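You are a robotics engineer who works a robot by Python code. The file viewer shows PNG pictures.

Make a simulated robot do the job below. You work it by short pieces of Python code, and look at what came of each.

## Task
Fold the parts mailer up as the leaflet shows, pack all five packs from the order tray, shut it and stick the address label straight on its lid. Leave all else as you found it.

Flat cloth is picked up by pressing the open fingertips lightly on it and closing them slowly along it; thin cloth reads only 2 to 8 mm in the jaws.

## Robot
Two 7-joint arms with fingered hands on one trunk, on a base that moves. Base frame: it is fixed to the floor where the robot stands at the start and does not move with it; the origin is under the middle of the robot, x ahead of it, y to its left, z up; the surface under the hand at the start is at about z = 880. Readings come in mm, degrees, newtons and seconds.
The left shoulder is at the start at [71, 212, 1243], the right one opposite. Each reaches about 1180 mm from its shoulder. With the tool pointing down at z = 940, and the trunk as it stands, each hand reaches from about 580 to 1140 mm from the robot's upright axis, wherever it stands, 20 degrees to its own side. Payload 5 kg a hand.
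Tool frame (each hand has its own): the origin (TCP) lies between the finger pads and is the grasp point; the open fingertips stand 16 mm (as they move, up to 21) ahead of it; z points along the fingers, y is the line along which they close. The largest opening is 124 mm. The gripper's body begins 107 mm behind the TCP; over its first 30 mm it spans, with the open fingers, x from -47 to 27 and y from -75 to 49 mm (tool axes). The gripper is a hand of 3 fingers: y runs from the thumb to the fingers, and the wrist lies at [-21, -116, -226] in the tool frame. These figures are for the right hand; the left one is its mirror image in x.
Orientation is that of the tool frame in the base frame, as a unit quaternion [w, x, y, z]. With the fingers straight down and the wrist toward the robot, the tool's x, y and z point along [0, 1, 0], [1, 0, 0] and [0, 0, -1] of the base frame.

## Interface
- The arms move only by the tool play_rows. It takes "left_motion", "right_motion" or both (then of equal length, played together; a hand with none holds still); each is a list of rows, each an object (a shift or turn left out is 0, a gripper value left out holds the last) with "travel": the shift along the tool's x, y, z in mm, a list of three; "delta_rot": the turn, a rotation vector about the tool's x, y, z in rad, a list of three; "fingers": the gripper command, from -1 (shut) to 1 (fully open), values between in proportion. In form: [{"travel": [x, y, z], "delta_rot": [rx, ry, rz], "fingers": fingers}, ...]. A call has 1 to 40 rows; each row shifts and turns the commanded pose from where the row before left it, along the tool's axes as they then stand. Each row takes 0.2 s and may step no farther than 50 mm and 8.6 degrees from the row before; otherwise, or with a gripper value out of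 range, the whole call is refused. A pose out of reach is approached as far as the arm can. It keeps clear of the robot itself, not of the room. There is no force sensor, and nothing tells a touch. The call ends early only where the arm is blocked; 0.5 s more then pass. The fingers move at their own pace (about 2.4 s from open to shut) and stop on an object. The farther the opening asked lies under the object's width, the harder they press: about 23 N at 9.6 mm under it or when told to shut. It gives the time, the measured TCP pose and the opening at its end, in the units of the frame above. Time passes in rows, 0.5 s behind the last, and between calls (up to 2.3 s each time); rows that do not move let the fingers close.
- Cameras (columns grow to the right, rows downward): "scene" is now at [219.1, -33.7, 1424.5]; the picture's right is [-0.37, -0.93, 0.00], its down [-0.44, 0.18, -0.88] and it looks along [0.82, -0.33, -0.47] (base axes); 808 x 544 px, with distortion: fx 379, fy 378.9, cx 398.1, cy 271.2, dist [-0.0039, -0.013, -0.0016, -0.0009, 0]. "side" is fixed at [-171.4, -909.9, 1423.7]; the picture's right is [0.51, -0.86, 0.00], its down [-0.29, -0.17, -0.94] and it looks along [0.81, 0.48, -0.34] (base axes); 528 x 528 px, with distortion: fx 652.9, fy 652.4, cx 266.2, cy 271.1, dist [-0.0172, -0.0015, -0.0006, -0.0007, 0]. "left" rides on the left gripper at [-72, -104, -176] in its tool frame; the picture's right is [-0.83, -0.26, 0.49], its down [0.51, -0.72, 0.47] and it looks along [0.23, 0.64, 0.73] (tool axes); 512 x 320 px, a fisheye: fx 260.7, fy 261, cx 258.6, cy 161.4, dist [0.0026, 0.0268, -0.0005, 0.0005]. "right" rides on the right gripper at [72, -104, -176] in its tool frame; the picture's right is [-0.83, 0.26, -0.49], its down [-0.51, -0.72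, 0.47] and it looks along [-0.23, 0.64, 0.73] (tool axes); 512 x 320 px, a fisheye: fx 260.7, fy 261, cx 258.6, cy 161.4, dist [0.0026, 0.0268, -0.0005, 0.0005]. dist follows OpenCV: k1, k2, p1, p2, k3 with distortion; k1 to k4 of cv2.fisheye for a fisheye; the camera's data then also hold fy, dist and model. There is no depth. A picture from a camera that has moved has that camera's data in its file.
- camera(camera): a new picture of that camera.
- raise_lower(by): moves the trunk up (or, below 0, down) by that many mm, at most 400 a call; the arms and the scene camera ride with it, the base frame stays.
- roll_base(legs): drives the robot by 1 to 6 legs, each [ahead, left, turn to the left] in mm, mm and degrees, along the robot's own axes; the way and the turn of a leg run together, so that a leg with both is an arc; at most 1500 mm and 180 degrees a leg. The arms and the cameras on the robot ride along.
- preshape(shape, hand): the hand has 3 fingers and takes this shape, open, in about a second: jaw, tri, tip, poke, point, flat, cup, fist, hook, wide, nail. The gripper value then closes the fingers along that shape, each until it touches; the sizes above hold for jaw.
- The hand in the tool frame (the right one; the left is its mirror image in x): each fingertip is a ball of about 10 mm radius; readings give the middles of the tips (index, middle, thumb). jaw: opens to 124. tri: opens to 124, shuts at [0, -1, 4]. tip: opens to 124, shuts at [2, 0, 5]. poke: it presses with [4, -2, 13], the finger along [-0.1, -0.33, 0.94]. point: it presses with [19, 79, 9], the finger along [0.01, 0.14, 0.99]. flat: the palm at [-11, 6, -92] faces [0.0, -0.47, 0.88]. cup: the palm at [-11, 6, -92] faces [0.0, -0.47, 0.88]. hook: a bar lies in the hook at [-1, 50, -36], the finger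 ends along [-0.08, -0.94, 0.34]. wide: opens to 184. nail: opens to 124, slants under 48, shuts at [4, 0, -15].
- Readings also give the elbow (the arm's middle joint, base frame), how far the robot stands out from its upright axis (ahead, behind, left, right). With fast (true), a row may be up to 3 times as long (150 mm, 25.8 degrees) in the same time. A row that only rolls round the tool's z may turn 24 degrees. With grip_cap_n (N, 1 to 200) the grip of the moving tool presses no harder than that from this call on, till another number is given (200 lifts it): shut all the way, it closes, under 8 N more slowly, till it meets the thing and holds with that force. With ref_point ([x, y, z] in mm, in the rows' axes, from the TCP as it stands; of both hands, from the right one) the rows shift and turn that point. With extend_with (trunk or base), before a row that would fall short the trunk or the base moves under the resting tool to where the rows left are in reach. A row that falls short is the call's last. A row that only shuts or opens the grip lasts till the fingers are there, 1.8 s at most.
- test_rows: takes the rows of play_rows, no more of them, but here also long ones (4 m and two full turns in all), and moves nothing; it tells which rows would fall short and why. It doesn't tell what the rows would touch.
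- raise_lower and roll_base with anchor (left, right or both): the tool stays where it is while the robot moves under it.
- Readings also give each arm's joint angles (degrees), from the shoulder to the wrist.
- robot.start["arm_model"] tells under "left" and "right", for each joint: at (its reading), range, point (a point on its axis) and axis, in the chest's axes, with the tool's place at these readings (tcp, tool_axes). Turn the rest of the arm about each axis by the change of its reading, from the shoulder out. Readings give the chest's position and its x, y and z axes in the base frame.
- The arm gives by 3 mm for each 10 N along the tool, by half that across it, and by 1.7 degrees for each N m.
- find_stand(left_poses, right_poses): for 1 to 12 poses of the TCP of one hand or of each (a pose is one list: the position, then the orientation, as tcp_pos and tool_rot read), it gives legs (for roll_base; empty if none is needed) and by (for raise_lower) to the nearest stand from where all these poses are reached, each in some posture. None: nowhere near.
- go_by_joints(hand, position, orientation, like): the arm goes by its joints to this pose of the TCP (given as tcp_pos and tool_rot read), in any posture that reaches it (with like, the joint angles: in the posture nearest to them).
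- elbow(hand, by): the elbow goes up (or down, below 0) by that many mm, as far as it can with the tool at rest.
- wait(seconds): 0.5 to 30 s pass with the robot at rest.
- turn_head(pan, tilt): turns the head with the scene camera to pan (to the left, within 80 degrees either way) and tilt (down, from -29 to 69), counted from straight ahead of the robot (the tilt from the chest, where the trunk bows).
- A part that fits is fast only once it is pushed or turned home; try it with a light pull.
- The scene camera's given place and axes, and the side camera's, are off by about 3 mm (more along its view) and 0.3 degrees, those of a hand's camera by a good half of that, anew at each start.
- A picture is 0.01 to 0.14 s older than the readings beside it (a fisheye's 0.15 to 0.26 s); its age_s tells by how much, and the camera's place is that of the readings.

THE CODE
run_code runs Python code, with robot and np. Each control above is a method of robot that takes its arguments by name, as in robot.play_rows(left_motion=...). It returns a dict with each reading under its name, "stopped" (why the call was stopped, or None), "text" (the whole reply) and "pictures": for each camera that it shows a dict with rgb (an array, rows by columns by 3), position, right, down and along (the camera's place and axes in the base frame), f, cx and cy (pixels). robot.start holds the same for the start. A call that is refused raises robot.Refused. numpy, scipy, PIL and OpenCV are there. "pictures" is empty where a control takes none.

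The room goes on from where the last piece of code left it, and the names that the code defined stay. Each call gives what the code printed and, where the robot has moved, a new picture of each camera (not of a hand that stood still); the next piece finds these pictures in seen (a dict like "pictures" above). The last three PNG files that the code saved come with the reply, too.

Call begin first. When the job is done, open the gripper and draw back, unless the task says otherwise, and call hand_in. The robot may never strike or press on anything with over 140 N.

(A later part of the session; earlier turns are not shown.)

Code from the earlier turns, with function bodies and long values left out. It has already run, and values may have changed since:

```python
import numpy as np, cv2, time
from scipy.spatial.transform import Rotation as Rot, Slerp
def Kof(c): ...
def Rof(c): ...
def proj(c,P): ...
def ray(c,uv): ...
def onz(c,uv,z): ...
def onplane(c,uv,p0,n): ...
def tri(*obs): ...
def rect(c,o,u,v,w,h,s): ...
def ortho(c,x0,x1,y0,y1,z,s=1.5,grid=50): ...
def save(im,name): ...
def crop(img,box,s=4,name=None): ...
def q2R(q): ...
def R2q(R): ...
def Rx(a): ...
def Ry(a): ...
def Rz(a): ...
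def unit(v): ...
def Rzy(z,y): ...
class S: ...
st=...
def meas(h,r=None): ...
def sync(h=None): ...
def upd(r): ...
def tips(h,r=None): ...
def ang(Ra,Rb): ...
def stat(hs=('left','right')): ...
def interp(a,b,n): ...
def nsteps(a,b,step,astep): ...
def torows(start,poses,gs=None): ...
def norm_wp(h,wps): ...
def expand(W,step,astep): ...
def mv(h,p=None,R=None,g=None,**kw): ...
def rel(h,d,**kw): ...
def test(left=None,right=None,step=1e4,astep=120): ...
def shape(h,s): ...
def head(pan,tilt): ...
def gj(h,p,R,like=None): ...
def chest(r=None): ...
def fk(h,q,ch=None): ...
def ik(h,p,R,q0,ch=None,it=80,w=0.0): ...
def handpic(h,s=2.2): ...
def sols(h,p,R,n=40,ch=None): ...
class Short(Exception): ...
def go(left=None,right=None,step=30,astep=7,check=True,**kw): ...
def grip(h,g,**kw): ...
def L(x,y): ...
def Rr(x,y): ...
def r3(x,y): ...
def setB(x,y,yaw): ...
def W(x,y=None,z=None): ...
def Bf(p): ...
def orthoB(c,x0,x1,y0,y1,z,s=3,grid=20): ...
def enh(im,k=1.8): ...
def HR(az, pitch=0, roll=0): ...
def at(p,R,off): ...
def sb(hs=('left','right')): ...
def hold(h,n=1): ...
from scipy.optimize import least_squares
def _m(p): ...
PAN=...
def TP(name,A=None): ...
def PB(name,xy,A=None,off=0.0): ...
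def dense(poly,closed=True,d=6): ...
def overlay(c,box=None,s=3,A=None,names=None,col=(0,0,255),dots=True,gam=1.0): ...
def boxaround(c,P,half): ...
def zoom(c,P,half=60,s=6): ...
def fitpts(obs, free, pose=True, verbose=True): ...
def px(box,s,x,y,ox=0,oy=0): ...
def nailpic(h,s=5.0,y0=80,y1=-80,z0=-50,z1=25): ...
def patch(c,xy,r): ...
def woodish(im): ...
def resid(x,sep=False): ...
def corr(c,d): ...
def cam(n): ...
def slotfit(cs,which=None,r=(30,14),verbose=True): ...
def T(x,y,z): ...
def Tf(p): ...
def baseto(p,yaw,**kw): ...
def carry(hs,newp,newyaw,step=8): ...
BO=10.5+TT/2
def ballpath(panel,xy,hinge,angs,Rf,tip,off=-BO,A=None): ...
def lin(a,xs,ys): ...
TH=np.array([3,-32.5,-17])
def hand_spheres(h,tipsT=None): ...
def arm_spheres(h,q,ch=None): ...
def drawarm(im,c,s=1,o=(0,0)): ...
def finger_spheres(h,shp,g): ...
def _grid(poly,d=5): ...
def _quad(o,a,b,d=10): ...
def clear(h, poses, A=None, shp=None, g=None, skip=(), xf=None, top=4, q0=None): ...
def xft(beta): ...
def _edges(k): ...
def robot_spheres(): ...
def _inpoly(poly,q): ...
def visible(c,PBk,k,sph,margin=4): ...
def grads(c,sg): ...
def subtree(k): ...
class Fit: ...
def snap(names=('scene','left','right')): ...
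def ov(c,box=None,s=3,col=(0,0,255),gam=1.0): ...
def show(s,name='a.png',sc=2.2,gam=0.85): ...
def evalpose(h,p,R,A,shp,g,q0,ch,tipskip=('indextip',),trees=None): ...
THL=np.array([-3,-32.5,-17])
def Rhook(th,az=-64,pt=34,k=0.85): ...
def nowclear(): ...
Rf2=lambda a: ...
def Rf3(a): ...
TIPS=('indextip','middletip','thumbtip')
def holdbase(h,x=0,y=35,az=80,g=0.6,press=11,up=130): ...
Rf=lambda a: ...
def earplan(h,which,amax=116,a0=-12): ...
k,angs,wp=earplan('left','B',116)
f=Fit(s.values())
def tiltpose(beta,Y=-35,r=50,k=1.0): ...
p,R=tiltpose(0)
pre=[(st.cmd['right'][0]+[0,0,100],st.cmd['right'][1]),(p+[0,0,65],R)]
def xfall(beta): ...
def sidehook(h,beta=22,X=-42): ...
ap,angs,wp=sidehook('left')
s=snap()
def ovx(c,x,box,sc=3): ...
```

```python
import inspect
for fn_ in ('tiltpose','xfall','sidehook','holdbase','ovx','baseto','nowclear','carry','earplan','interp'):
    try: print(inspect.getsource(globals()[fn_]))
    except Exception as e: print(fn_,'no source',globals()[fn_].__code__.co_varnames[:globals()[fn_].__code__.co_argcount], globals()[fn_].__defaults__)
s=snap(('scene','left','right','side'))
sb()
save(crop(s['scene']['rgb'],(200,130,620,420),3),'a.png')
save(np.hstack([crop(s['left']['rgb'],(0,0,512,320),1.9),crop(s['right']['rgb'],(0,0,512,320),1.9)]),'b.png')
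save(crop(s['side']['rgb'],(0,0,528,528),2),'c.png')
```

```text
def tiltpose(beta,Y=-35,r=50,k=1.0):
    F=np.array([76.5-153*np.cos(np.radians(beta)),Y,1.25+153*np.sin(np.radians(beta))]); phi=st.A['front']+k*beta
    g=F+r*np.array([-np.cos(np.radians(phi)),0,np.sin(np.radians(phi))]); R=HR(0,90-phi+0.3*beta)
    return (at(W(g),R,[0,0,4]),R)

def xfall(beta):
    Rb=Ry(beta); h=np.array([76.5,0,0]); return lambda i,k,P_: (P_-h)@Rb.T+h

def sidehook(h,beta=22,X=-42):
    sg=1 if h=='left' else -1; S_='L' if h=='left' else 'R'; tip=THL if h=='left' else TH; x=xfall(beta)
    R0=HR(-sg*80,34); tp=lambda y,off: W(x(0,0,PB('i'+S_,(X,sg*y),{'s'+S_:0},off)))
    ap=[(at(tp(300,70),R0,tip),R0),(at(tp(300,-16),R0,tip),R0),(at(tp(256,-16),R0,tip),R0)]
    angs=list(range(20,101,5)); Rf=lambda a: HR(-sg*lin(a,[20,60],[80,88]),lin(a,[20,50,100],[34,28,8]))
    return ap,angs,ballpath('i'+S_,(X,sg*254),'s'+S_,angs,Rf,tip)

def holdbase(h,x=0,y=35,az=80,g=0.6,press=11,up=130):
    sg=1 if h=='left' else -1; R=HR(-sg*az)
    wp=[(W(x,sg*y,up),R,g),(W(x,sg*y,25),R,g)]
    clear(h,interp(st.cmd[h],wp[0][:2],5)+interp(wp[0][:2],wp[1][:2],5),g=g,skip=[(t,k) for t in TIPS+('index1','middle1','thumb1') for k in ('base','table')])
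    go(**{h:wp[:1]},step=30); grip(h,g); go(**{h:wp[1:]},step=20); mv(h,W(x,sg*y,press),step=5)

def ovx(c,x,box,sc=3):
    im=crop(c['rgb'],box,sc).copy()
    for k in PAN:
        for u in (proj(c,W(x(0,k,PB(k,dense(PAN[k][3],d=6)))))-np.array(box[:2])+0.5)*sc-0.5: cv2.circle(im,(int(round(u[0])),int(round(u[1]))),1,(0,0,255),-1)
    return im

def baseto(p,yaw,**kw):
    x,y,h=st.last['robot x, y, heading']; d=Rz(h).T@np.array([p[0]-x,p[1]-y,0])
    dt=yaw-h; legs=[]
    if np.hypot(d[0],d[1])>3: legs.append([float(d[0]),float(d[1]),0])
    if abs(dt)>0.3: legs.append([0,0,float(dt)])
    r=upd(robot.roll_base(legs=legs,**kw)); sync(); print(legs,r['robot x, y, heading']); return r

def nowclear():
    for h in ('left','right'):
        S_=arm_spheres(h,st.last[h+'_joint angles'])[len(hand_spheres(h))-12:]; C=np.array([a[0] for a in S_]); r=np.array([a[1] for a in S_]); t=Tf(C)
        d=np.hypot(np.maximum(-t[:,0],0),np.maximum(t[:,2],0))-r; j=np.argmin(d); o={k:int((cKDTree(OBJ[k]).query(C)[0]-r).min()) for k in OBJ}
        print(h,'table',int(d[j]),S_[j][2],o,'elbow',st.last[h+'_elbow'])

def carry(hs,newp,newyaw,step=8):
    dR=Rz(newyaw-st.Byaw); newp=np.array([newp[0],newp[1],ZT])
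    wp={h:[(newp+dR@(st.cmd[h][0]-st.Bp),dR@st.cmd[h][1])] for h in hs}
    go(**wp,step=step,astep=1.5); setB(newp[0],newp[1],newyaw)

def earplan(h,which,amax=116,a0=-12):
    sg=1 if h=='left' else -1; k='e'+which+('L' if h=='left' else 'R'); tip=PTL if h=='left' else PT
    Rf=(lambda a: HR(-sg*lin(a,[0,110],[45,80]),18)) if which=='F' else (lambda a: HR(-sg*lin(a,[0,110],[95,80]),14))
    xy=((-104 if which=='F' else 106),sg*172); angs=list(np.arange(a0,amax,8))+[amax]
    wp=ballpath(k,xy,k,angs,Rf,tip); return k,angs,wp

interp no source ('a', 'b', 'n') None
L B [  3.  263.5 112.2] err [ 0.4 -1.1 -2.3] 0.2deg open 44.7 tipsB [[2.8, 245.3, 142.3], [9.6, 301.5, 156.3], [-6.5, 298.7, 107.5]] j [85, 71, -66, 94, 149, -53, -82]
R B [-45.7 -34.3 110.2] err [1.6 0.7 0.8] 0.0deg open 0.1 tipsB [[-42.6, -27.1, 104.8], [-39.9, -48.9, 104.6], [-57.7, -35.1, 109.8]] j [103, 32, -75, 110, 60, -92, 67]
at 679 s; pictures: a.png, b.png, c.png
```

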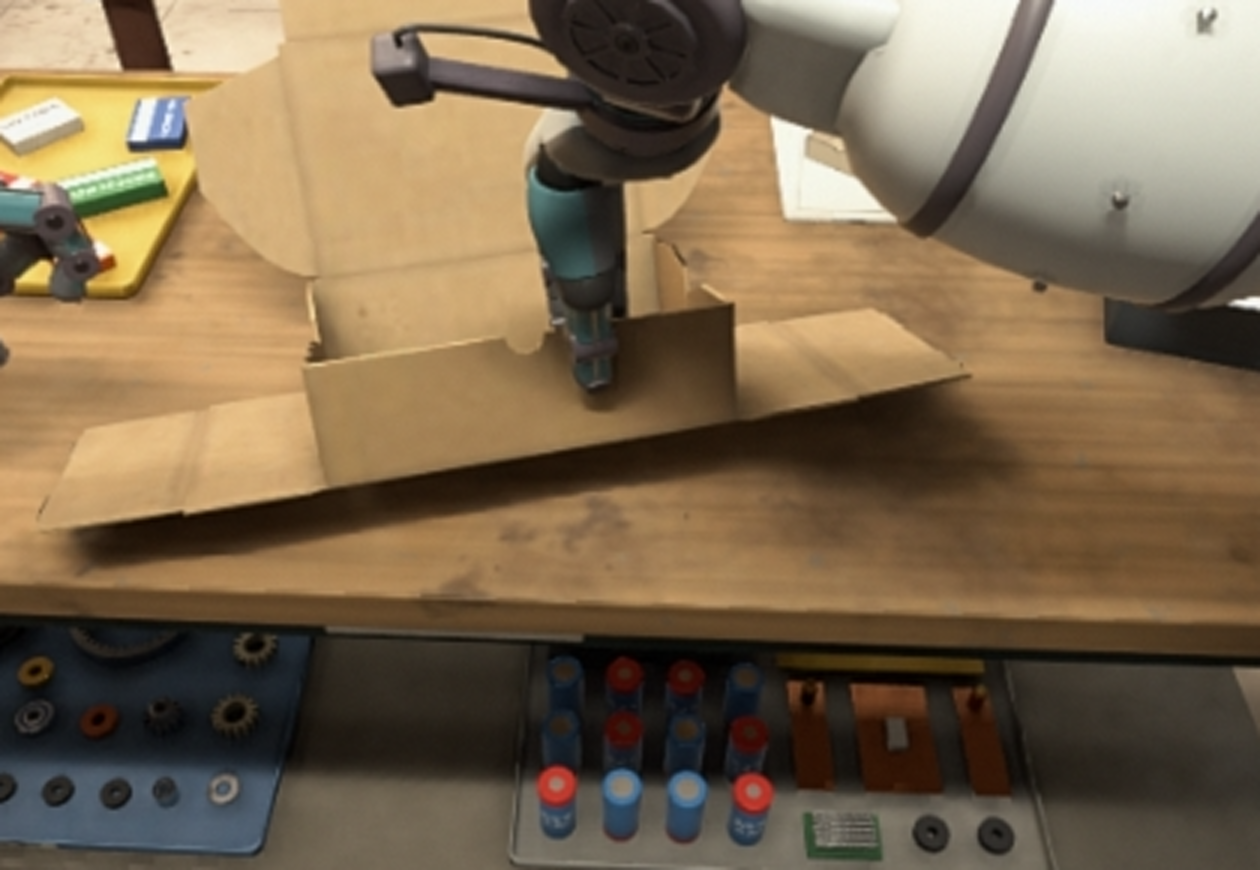

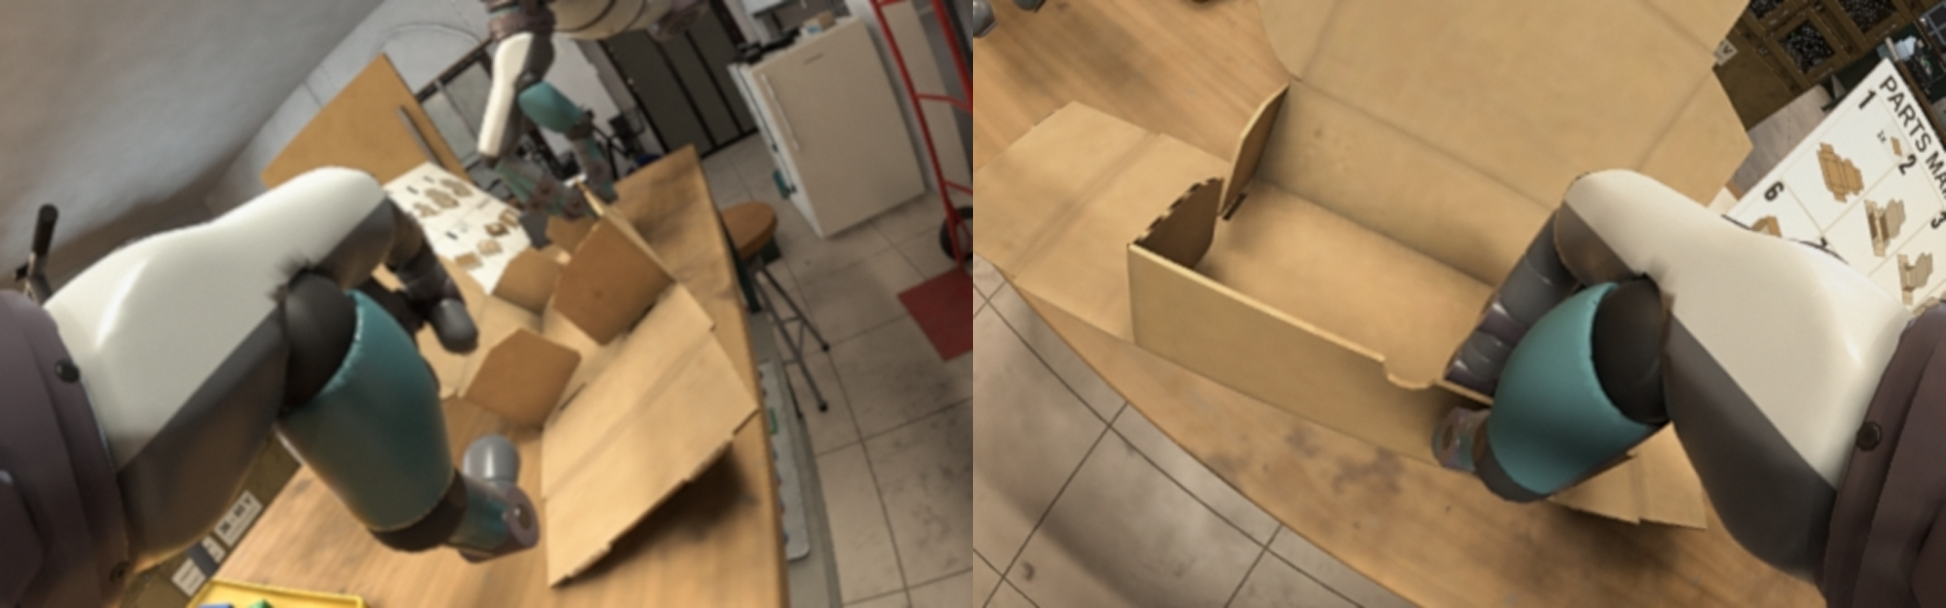

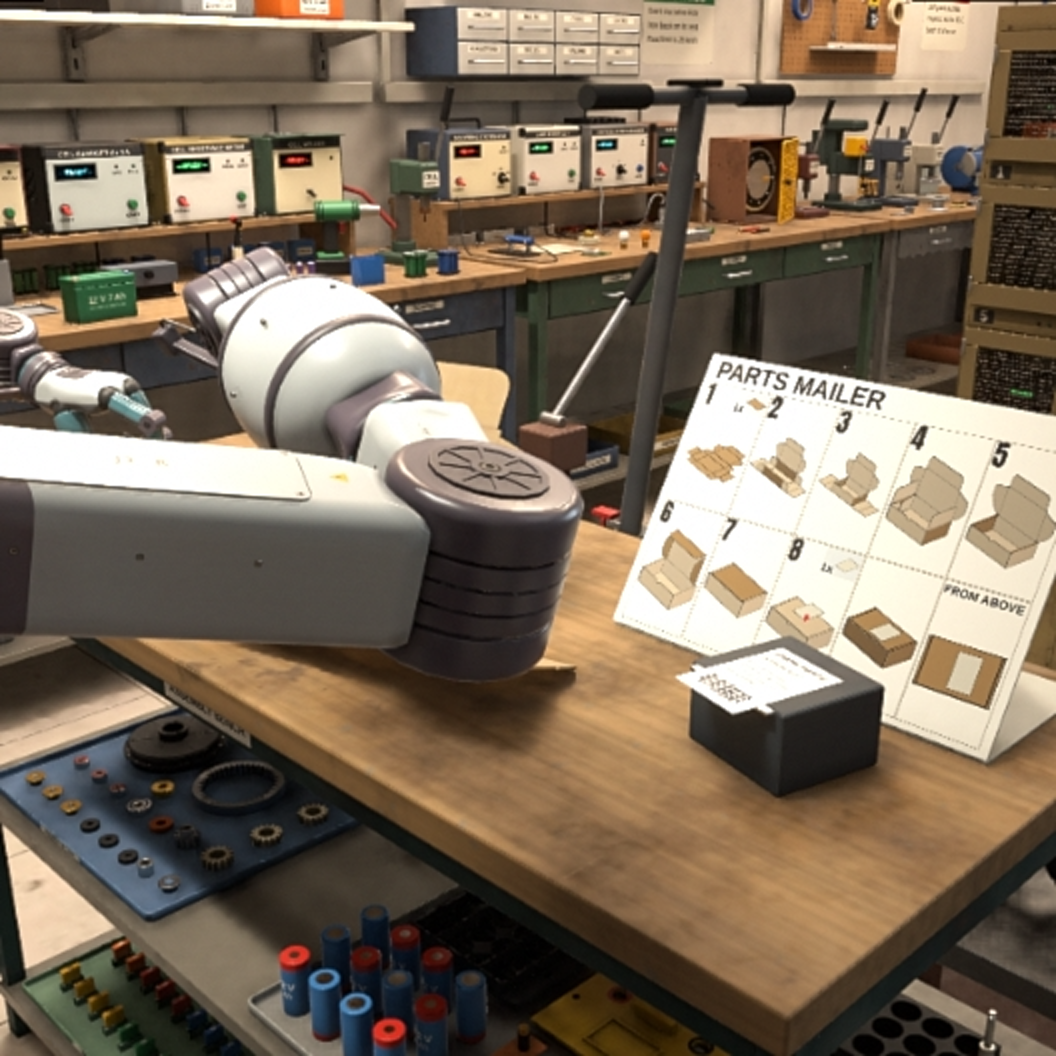

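```python
S0=(st.Bp.copy(),st.Byaw)
ps=lambda x,y: px((200,130,620,420),3,x,y); pl=lambda x,y: px((0,0,512,320),1.9,x,y); pr=lambda x,y: px((0,0,512,320),1.9,x,y,ox=973)
obs=[(s['scene'],ps(41,521),'iL',(-71,272)),(s['scene'],ps(82,428),'iL',(71,272)),(s['left'],pl(757,410),'iL',(-71,272)),(s['left'],pl(550,585),'iL',(71,272)),
 (s['scene'],ps(968,375),'iR',(-71,-272)),(s['scene'],ps(872,309),'iR',(71,-272)),(s['scene'],ps(305,367),'front',(-150,117)),(s['scene'],ps(734,304),'front',(-150,-117)),
 (s['scene'],ps(326,487),'base',(-76.5,120)),(s['scene'],ps(737,420),'base',(-76.5,-120)),(s['right'],pr(1130,245),'front',(-150,117)),(s['right'],pr(1136,346),'base',(-76.5,120)),(s['left'],pl(680,283),'base',(-76.5,120))]
def fit6(obs,free=(),x0=None):
    x0=np.r_[x0 if x0 is not None else [0,0,29,0,22,0],[st.A[k] for k in free]]
    def xf_(x): 
        Rb=Rot.from_rotvec(np.radians(x[3:6])).as_matrix(); return lambda i,k,P_: P_@Rb.T+x[:3]
    def res(x):
        A=dict(zip(free,x[6:])); X=xf_(x)
        return np.concatenate([proj(c,W(X(0,0,PB(n,xy,A))))-np.array(uv) for c,uv,n,xy in obs])
    r=least_squares(res,x0,loss='soft_l1',f_scale=1.5); print(r.x.round(1),res(r.x).reshape(-1,2).round(1).tolist()); return xf_(r.x),dict(zip(free,r.x[6:])),r.x
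X6,A6,x6=fit6(obs,('sL','sR','front'))
for k_,xy in (('iL',(-71,272)),('iL',(0,272)),('iL',(71,272)),('sL',(-78,193)),('base',(-76.5,120)),('base',(76.5,120)),('base',(76.5,-120)),('iR',(-71,-272)),('iR',(71,-272))):
    p_=X6(0,0,PB(k_,xy,A6)); print(k_,xy,p_.round(1),'T',Tf(W(p_)).round(0))
print(Bf(tri([(s['scene'],ps(41,521)),(s['left'],pl(757,410))])[0]) if False else '')
```

```text
[-0.2  3.5 27.1 -1.3 21.8  7.3  0.7 -0.  85.6] [[-1.8, 3.1], [0.9, 0.2], [-0.0, -1.1], [-0.9, 1.6], [1.7, 0.1], [-0.1, 0.0], [0.4, 0.1], [0.2, -0.5], [-0.2, 0.7], [1.1, -0.4], [0.8, 0.6], [-1.2, -3.0], [0.2, 0.6]]
iL (-71, 272) [-99.2 264.9  56.9] T [-12. 279.  57.]
iL (0, 272) [-33.8 273.4  30.5] T [ 52. 298.  30.]
iL (71, 272) [ 31.6 281.9   4.1] T [115. 316.   4.]
sL (-78, 193) [-95.9 185.7  58.4] T [  3. 202.  58.]
base (-76.5, 120) [-85.5 113.5  56.9] T [ 24. 132.  57.]
base (76.5, 120) [ 55.4 131.7   0.1] T [161. 171.   0.]
base (76.5, -120) [  86.  -106.3   -0.4] T [227. -60.  -0.]
iR (-71, -272) [ -30.4 -274.7   54. ] T [ 137. -244.   54.]
iR (71, -272) [ 100.3 -257.7    1.3] T [ 263. -208.    1.]
at 679 s; pictures: none, as the robot has not moved
```

```python
hc=W(X6(0,0,np.array([76.5,0,0.])))
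yw=st.Byaw+7.3; p_=hc-Rz(yw)@[76.5,0,0]; setB(p_[0],p_[1],yw); print(st.Bp,st.Byaw,Tf(st.Bp))
ap,angs,wp=sidehook('left')
print([Bf(p+R@THL).round(0).tolist() for p,R in ap]); print([Bf(p+R@THL).round(0).tolist() for p,R in wp])
xa=xfall(22)
clear('left',interp(st.cmd['left'],ap[0],3)+interp(ap[0],ap[1],5)+interp(ap[1],ap[2],5),xf=xa,top=6)
go(left=ap[:2],step=12)
s=snap(); sb()
save(np.hstack([ovx(s['scene'],xa,(180,200,400,360),4),ovx(s['left'],xa,(220,80,480,320),4)[:640]]),'a.png')
```

```text
[757.3 -91.8 880. ] 0.9894036596370688 [119.8  34.3   0. ]
[[-7.0, 300.0, 110.0], [-39.0, 300.0, 31.0], [-39.0, 256.0, 31.0]]
[[-42.0, 250.0, 36.0], [-42.0, 246.0, 47.0], [-42.0, 242.0, 58.0], [-42.0, 237.0, 68.0], [-42.0, 230.0, 78.0], [-42.0, 223.0, 87.0], [-42.0, 215.0, 96.0], [-42.0, 207.0, 104.0], [-42.0, 197.0, 111.0], [-42.0, 188.0, 117.0], [-42.0, 177.0, 123.0], [-42.0, 166.0, 127.0], [-42.0, 155.0, 131.0], [-42.0, 144.0, 133.0], [-42.0, 132.0, 135.0], [-42.0, 121.0, 135.0], [-42.0, 109.0, 135.0]]
left clear: [('thumbtip/iL', 4, 10), ('indextip/tL', 7, 12), ('indextip/iL', 7, 12), ('thumb1/table', 8, 12), ('indextip/sL', 9, 12), ('thumb0/iL', 9, 12)]
L B [-30.3 265.2  32.8] err [-0.7  0.5 -2. ] 0.3deg open 44.4 tipsB [[-30.2, 247.8, 62.9], [-23.4, 303.3, 76.7], [-39.6, 300.4, 27.9]] j [73, 79, -67, 106, 157, -37, -93]
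R B [-45.7 -32.4 108.6] err [ 0.5 -0.1 -0.8] 0.0deg open 0.1 tipsB [[-41.5, -24.8, 103.1], [-41.8, -48.5, 104.1], [-58.4, -30.7, 108.8]] j [103, 32, -75, 110, 60, -92, 67]
at 682 s; pictures: scene, left, side, a.png
```

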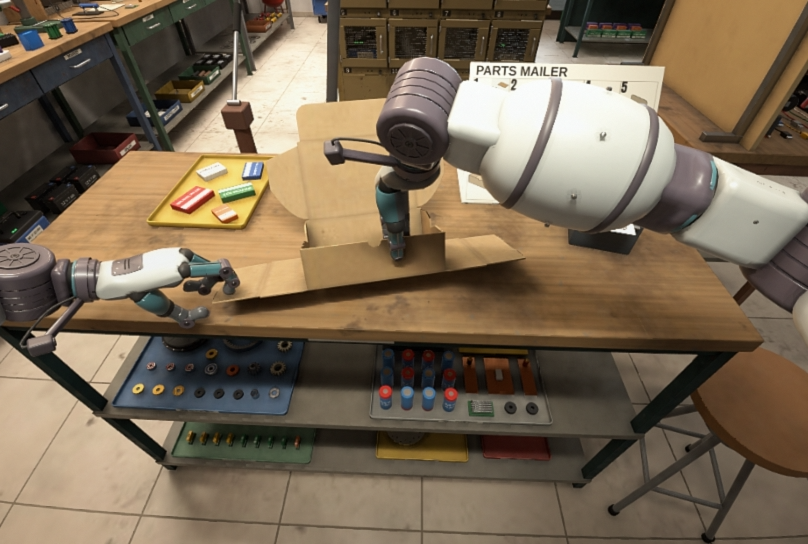

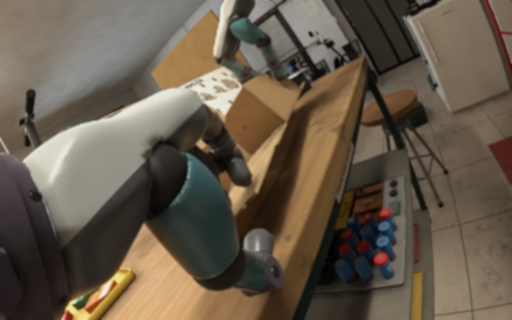

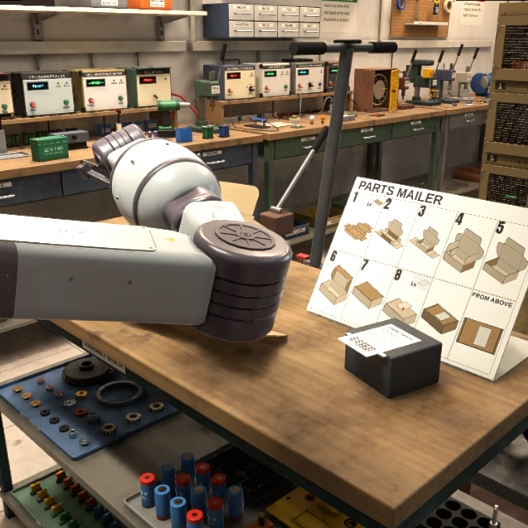

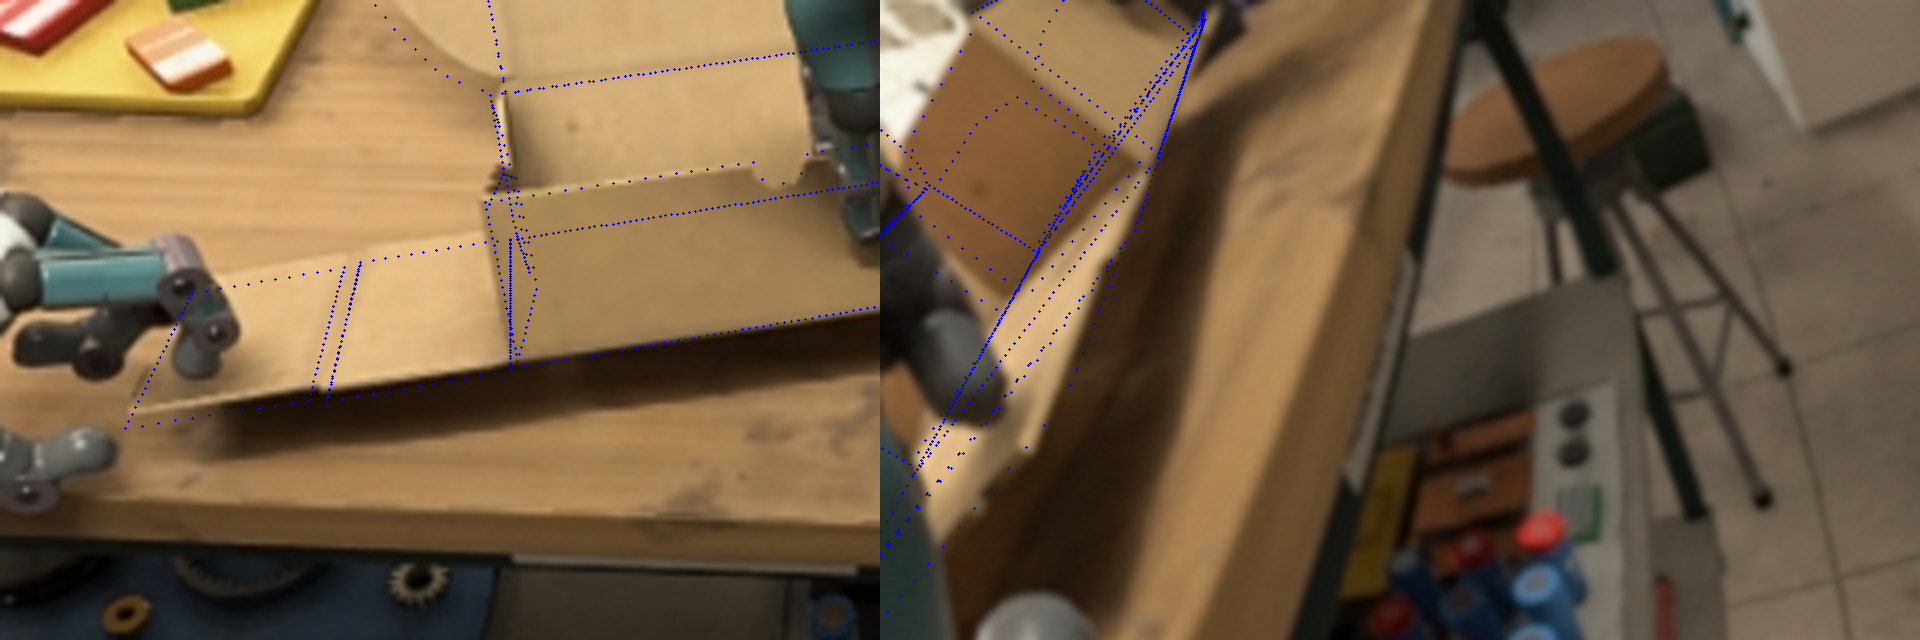

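```python
go(left=[ap[2]],step=10)
p0,R0=st.cmd['right']; hw=W(76.5,0,0)
def lowered(d):
    Rw=st.BR@Ry(-d)@st.BR.T; Rh=st.BR@Ry(-0.7*d)@st.BR.T
    return (hw+Rw@(p0-hw),Rh@R0)
rp=[lowered(d) for d in range(2,23,2)]
print(Bf(rp[-1][0]))
lp=interp(ap[2],wp[0],len(rp))[-len(rp):]
go(left=lp,right=rp,step=8)
s=snap(); sb()
st.A['sL']=20
show(s)
```

```text
[-78.2 -32.3  55.5]
L B [-33.1 213.5  39. ] err [-0.4 -1.1 -0.9] 0.3deg open 42.7 tipsB [[-32.8, 196.1, 68.3], [-26.2, 251.6, 82.9], [-43.0, 247.7, 34.2]] j [75, 75, -68, 109, 151, -32, -86]
R B [-77.5 -33.2  56.6] err [ 0.8 -0.9  1.1] 0.3deg open 0.1 tipsB [[-72.5, -17.6, 52.8], [-74.7, -49.4, 53.6], [-90.3, -27.2, 52.2]] j [96, 38, -80, 124, 38, -86, 77]
at 686 s; pictures: scene, right, left, side, a.png
```

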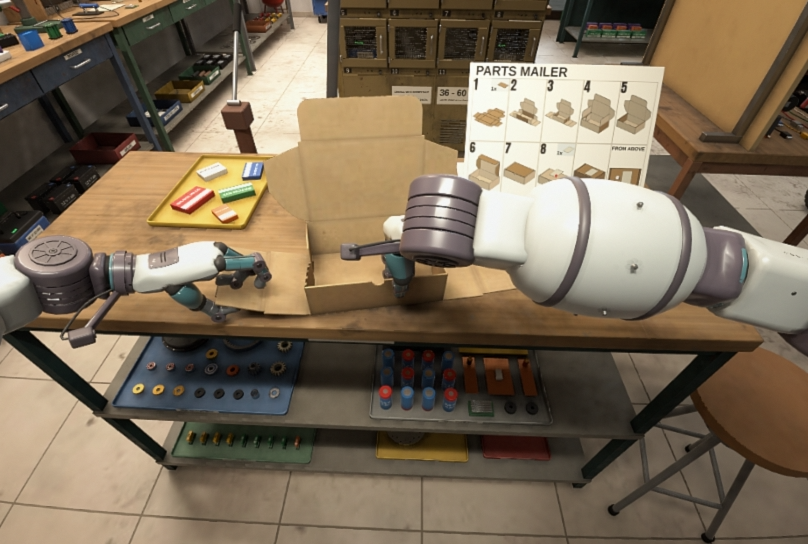

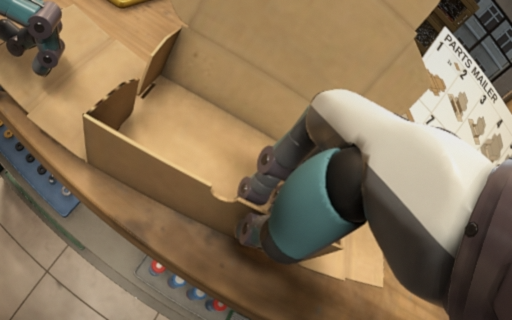

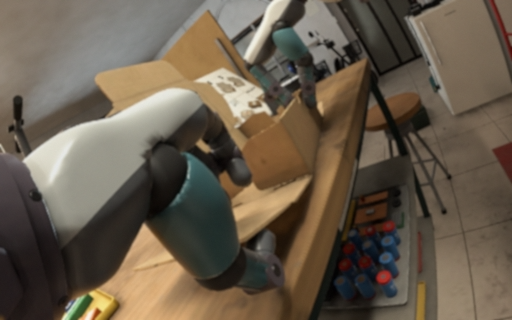

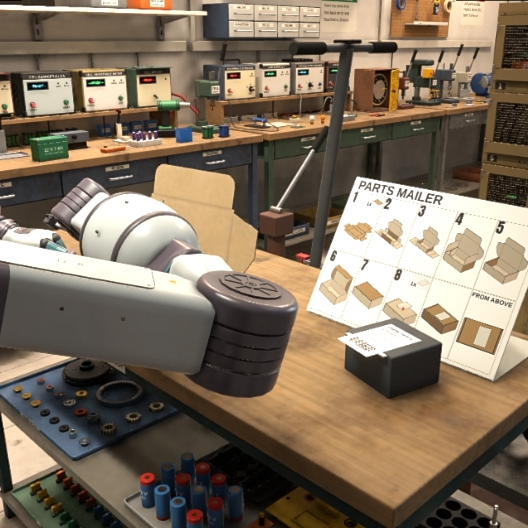

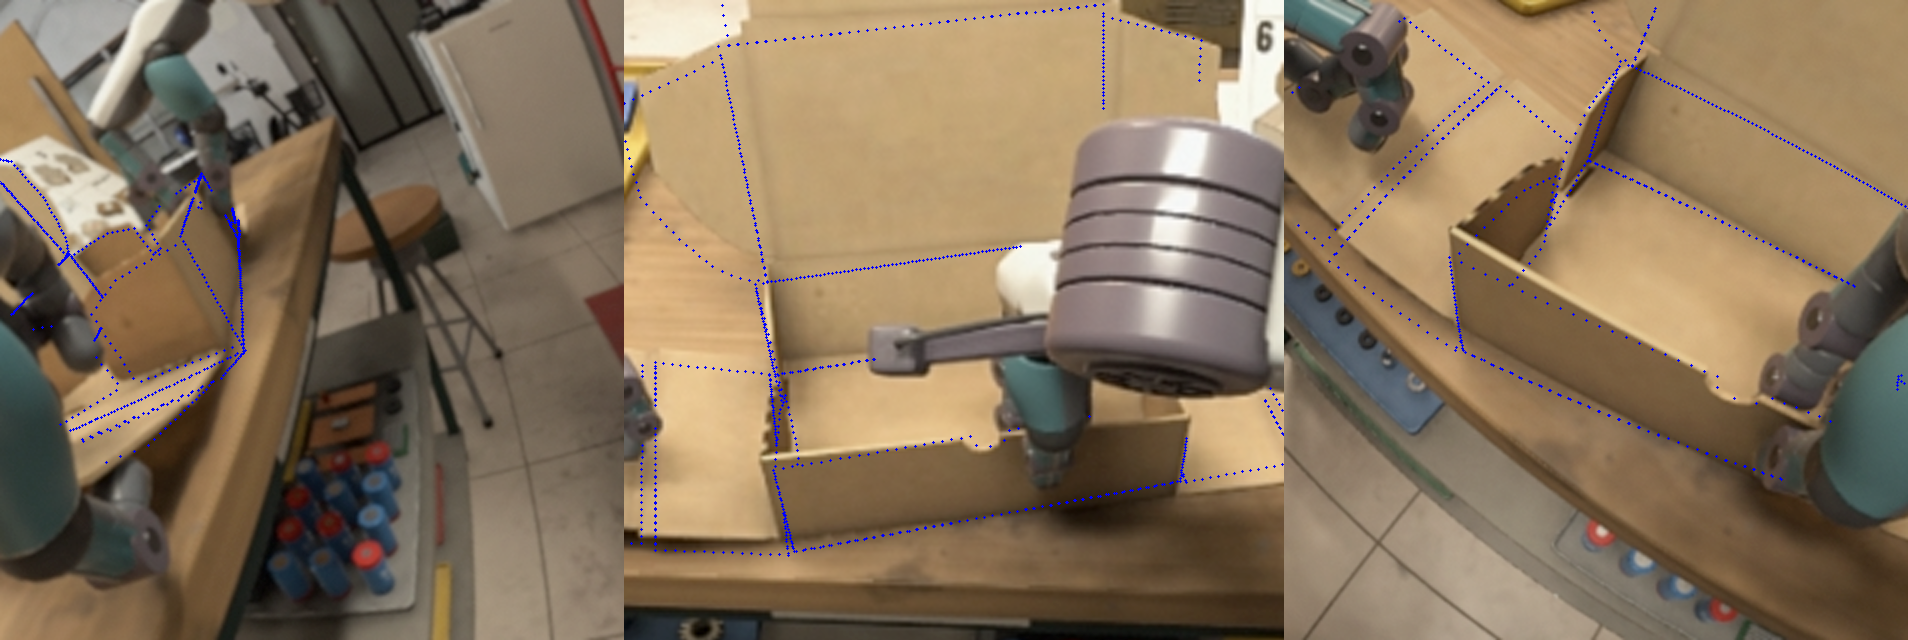

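```python
grip('right',-0.35)
p_,R_=st.cmd['right']; mv('right',p_+[0,0,70],step=15)
s=snap(); sb()
show(s)
```

```text
L B [-32.9 213.8  38.9] err [-0.2 -0.8 -1. ] 0.3deg open 42.8 tipsB [[-32.6, 196.4, 68.2], [-26.0, 251.9, 82.8], [-41.5, 248.7, 33.6]] j [75, 75, -68, 109, 151, -32, -85]
R B [-75.3 -31.2 125.1] err [ 2.9  1.1 -0.4] 0.3deg open 40.2 tipsB [[-45.1, -25.6, 121.0], [-48.9, -50.2, 121.8], [-105.6, -27.5, 119.6]] j [102, 37, -76, 124, 46, -90, 76]
at 689 s; pictures: scene, right, side, a.png
```

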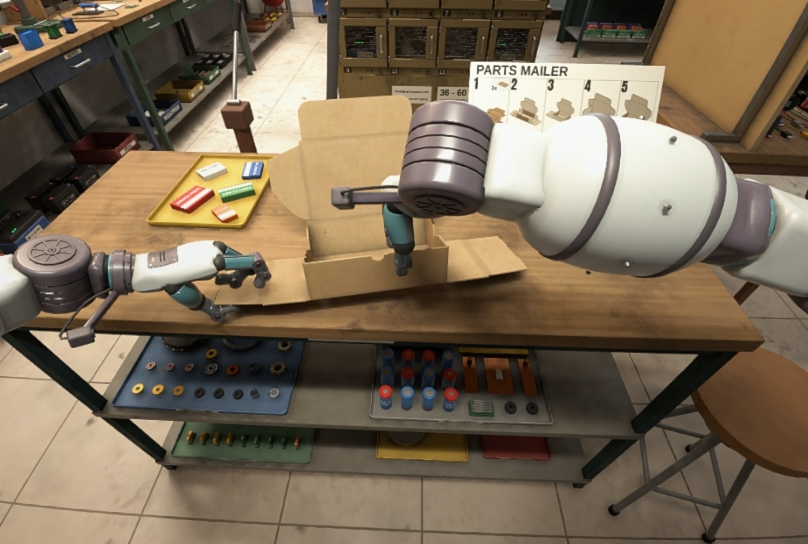

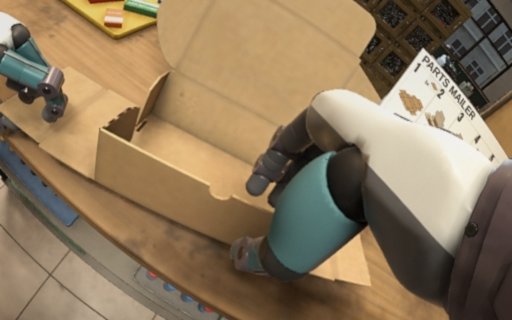

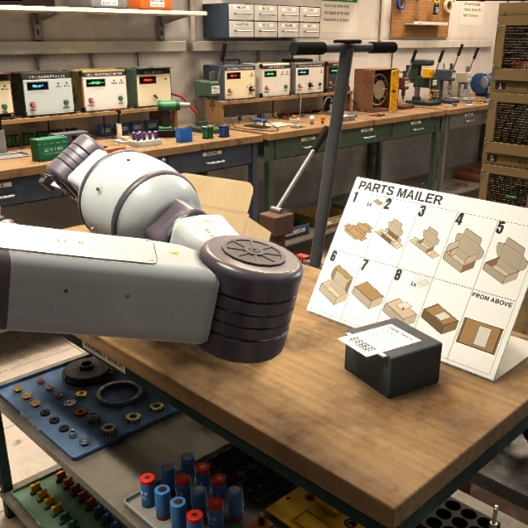

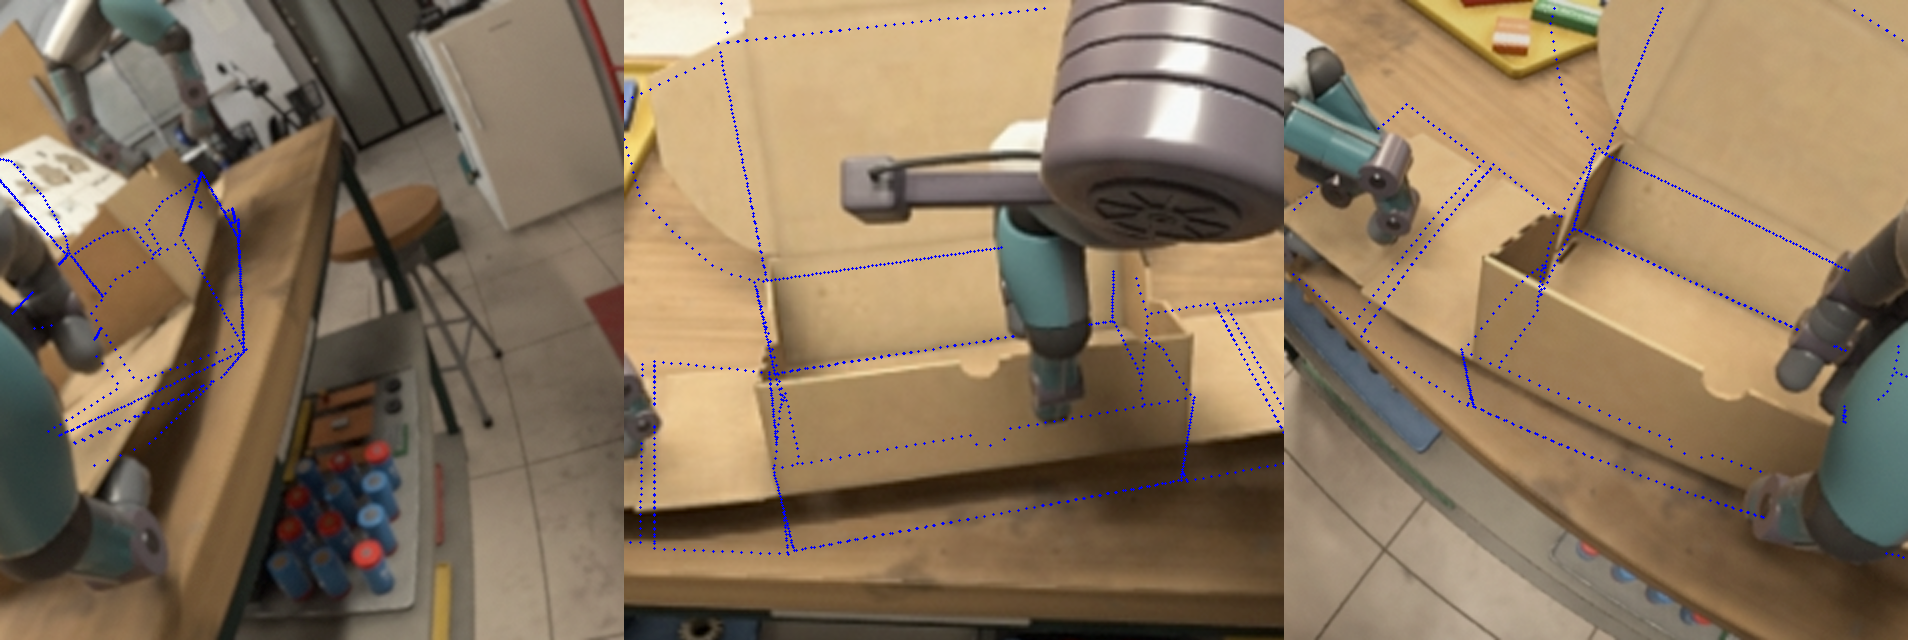

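```python
p_,R_=st.cmd['right']; mv('right',p_+[0,0,40],step=15)
Rh=HR(80); st.A['sL']=0
path=interp(st.cmd['right'],(W(5,-35,165),Rh),5)+interp((W(5,-35,165),Rh),(W(5,-35,55),Rh),6)
clear('right',path,g=0.6,xf=xfall(17),top=6)
go(right=[(W(5,-35,165),Rh,0.6)],step=30); grip('right',0.6)
mv('right',W(5,-35,60),step=20); mv('right',W(0,-35,25),step=6); mv('right',W(0,-35,11),step=5)
st.A['sL']=20
s=snap(); sb()
f=Fit(s.values()); f.pose(['base','front','back','sR','tR','iR']); f.refine(['sL','front','back','lid'])
show(s)
```

```text
right clear: [('thumb1/eFR', 5, 10), ('thumbtip/eFR', 7, 10), ('thumbtip/base', 13, 10), ('thumb0/eFR', 14, 10), ('indextip/base', 15, 10), ('thenar/eFR', 19, 10)]
L B [-33.5 213.7  39.1] err [-0.8 -0.9 -0.8] 0.3deg open 44.0 tipsB [[-33.2, 196.3, 68.4], [-26.6, 251.8, 83.0], [-41.8, 249.4, 34.8]] j [75, 75, -68, 109, 151, -32, -85]
R B [  1.3 -35.3  17.7] err [ 1.3 -0.3  6.7] 0.7deg open 100.0 tipsB [[3.3, 24.2, 13.2], [28.1, 19.3, 14.4], [-10.6, -96.0, 13.6]] j [95, 32, -72, 89, 96, -67, -44]
B [756.9 -92.1] -3.59 T [119.5  33.9] {'sL': (19.0, np.float64(0.77)), 'front': (87.0, np.float64(0.86)), 'back': (82.5, np.float64(0.43)), 'lid': (-8.0, 0.0)} score 0.77
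at 698 s; pictures: scene, right, side, a.png
```

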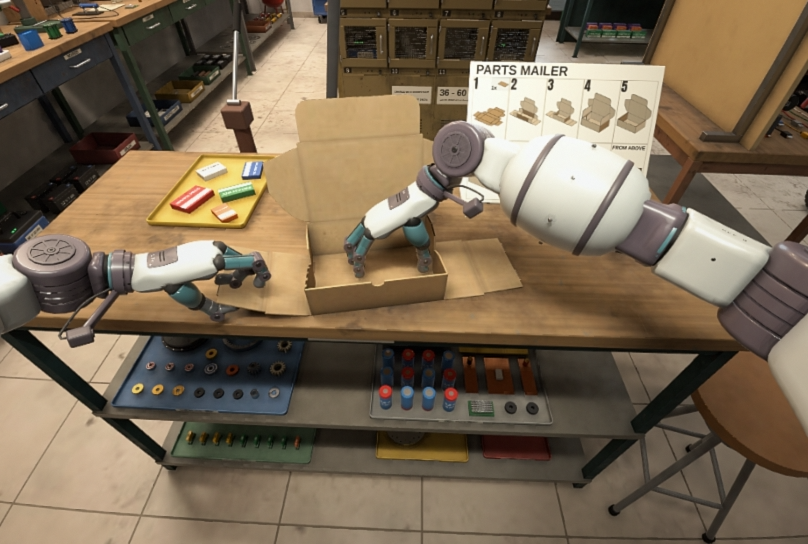

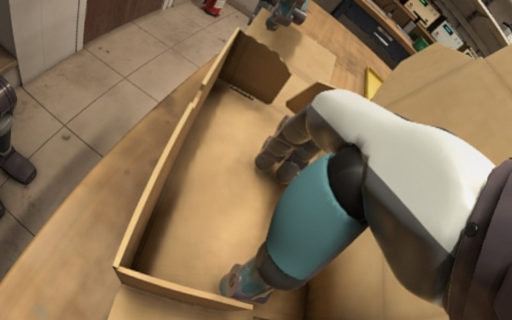

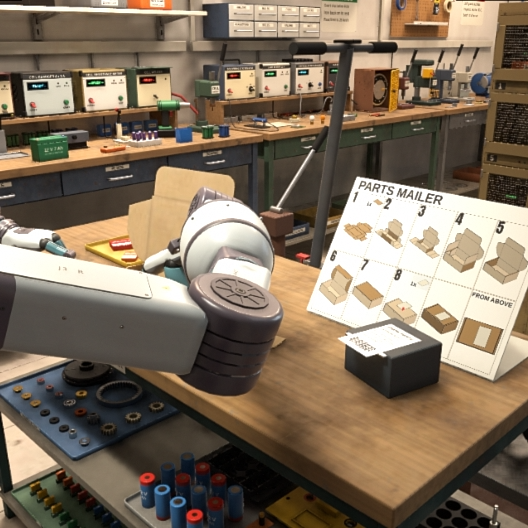

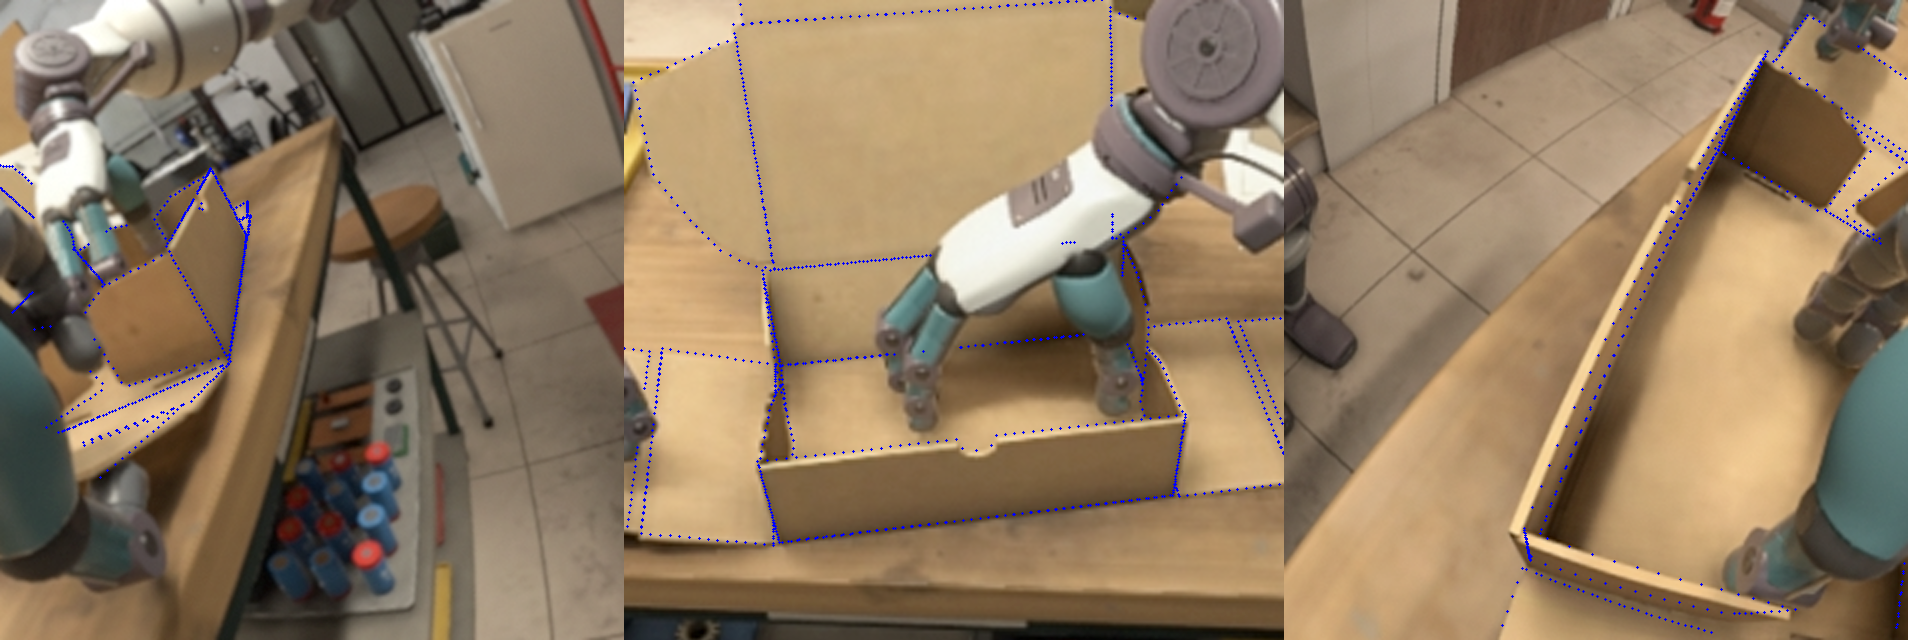

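```python
st.A.update(back=85,lid=-4)
print(Bf(tips('left')))
angs=list(range(20,101,5)); Rf=lambda a: HR(-lin(a,[20,60],[76,88]),lin(a,[20,50,100],[34,28,8]))
wp=[]
for a in angs:
    R=Rf(a); wp.append((at(W(PB('iL',(lin(a,[20,60],[-58,-25]),254),{'sL':a},-BO)),R,THL),R))
clear('left',wp,A=[{'sL':min(a,91),'tL':max(0,a-91)*2} for a in angs],top=7)
go(left=wp[:9],step=10)
s=snap(); st.A['sL']=60; sb(); show(s)
```

```text
[[-48.4 193.4  68.4]
 [-46.2 249.2  83. ]
 [-61.1 245.6  34.8]]
left clear: [('thumbtip/iL', -2, 16), ('middle1/iL', 7, 15), ('middletip/iL', 10, 14), ('thumb0/iL', 12, 0), ('thumb1/iL', 12, 0), ('thumb1/table', 13, 0), ('thenar/iL', 14, 0)]
L B [-20.4 160.4 108.4] err [ 0.4 -0.5 -0.3] 0.2deg open 42.6 tipsB [[-22.4, 138.3, 134.2], [-8.0, 188.9, 158.1], [-23.1, 196.9, 109.2]] j [93, 66, -72, 104, 131, -49, -64]
R B [  4.3 -34.4  18. ] err [1.1 0.2 7. ] 0.6deg open 97.8 tipsB [[1.6, 24.4, 14.1], [26.5, 22.2, 14.7], [-2.1, -92.2, 13.1]] j [94, 32, -72, 89, 96, -67, -44]
at 703 s; pictures: scene, left, side, a.png
```

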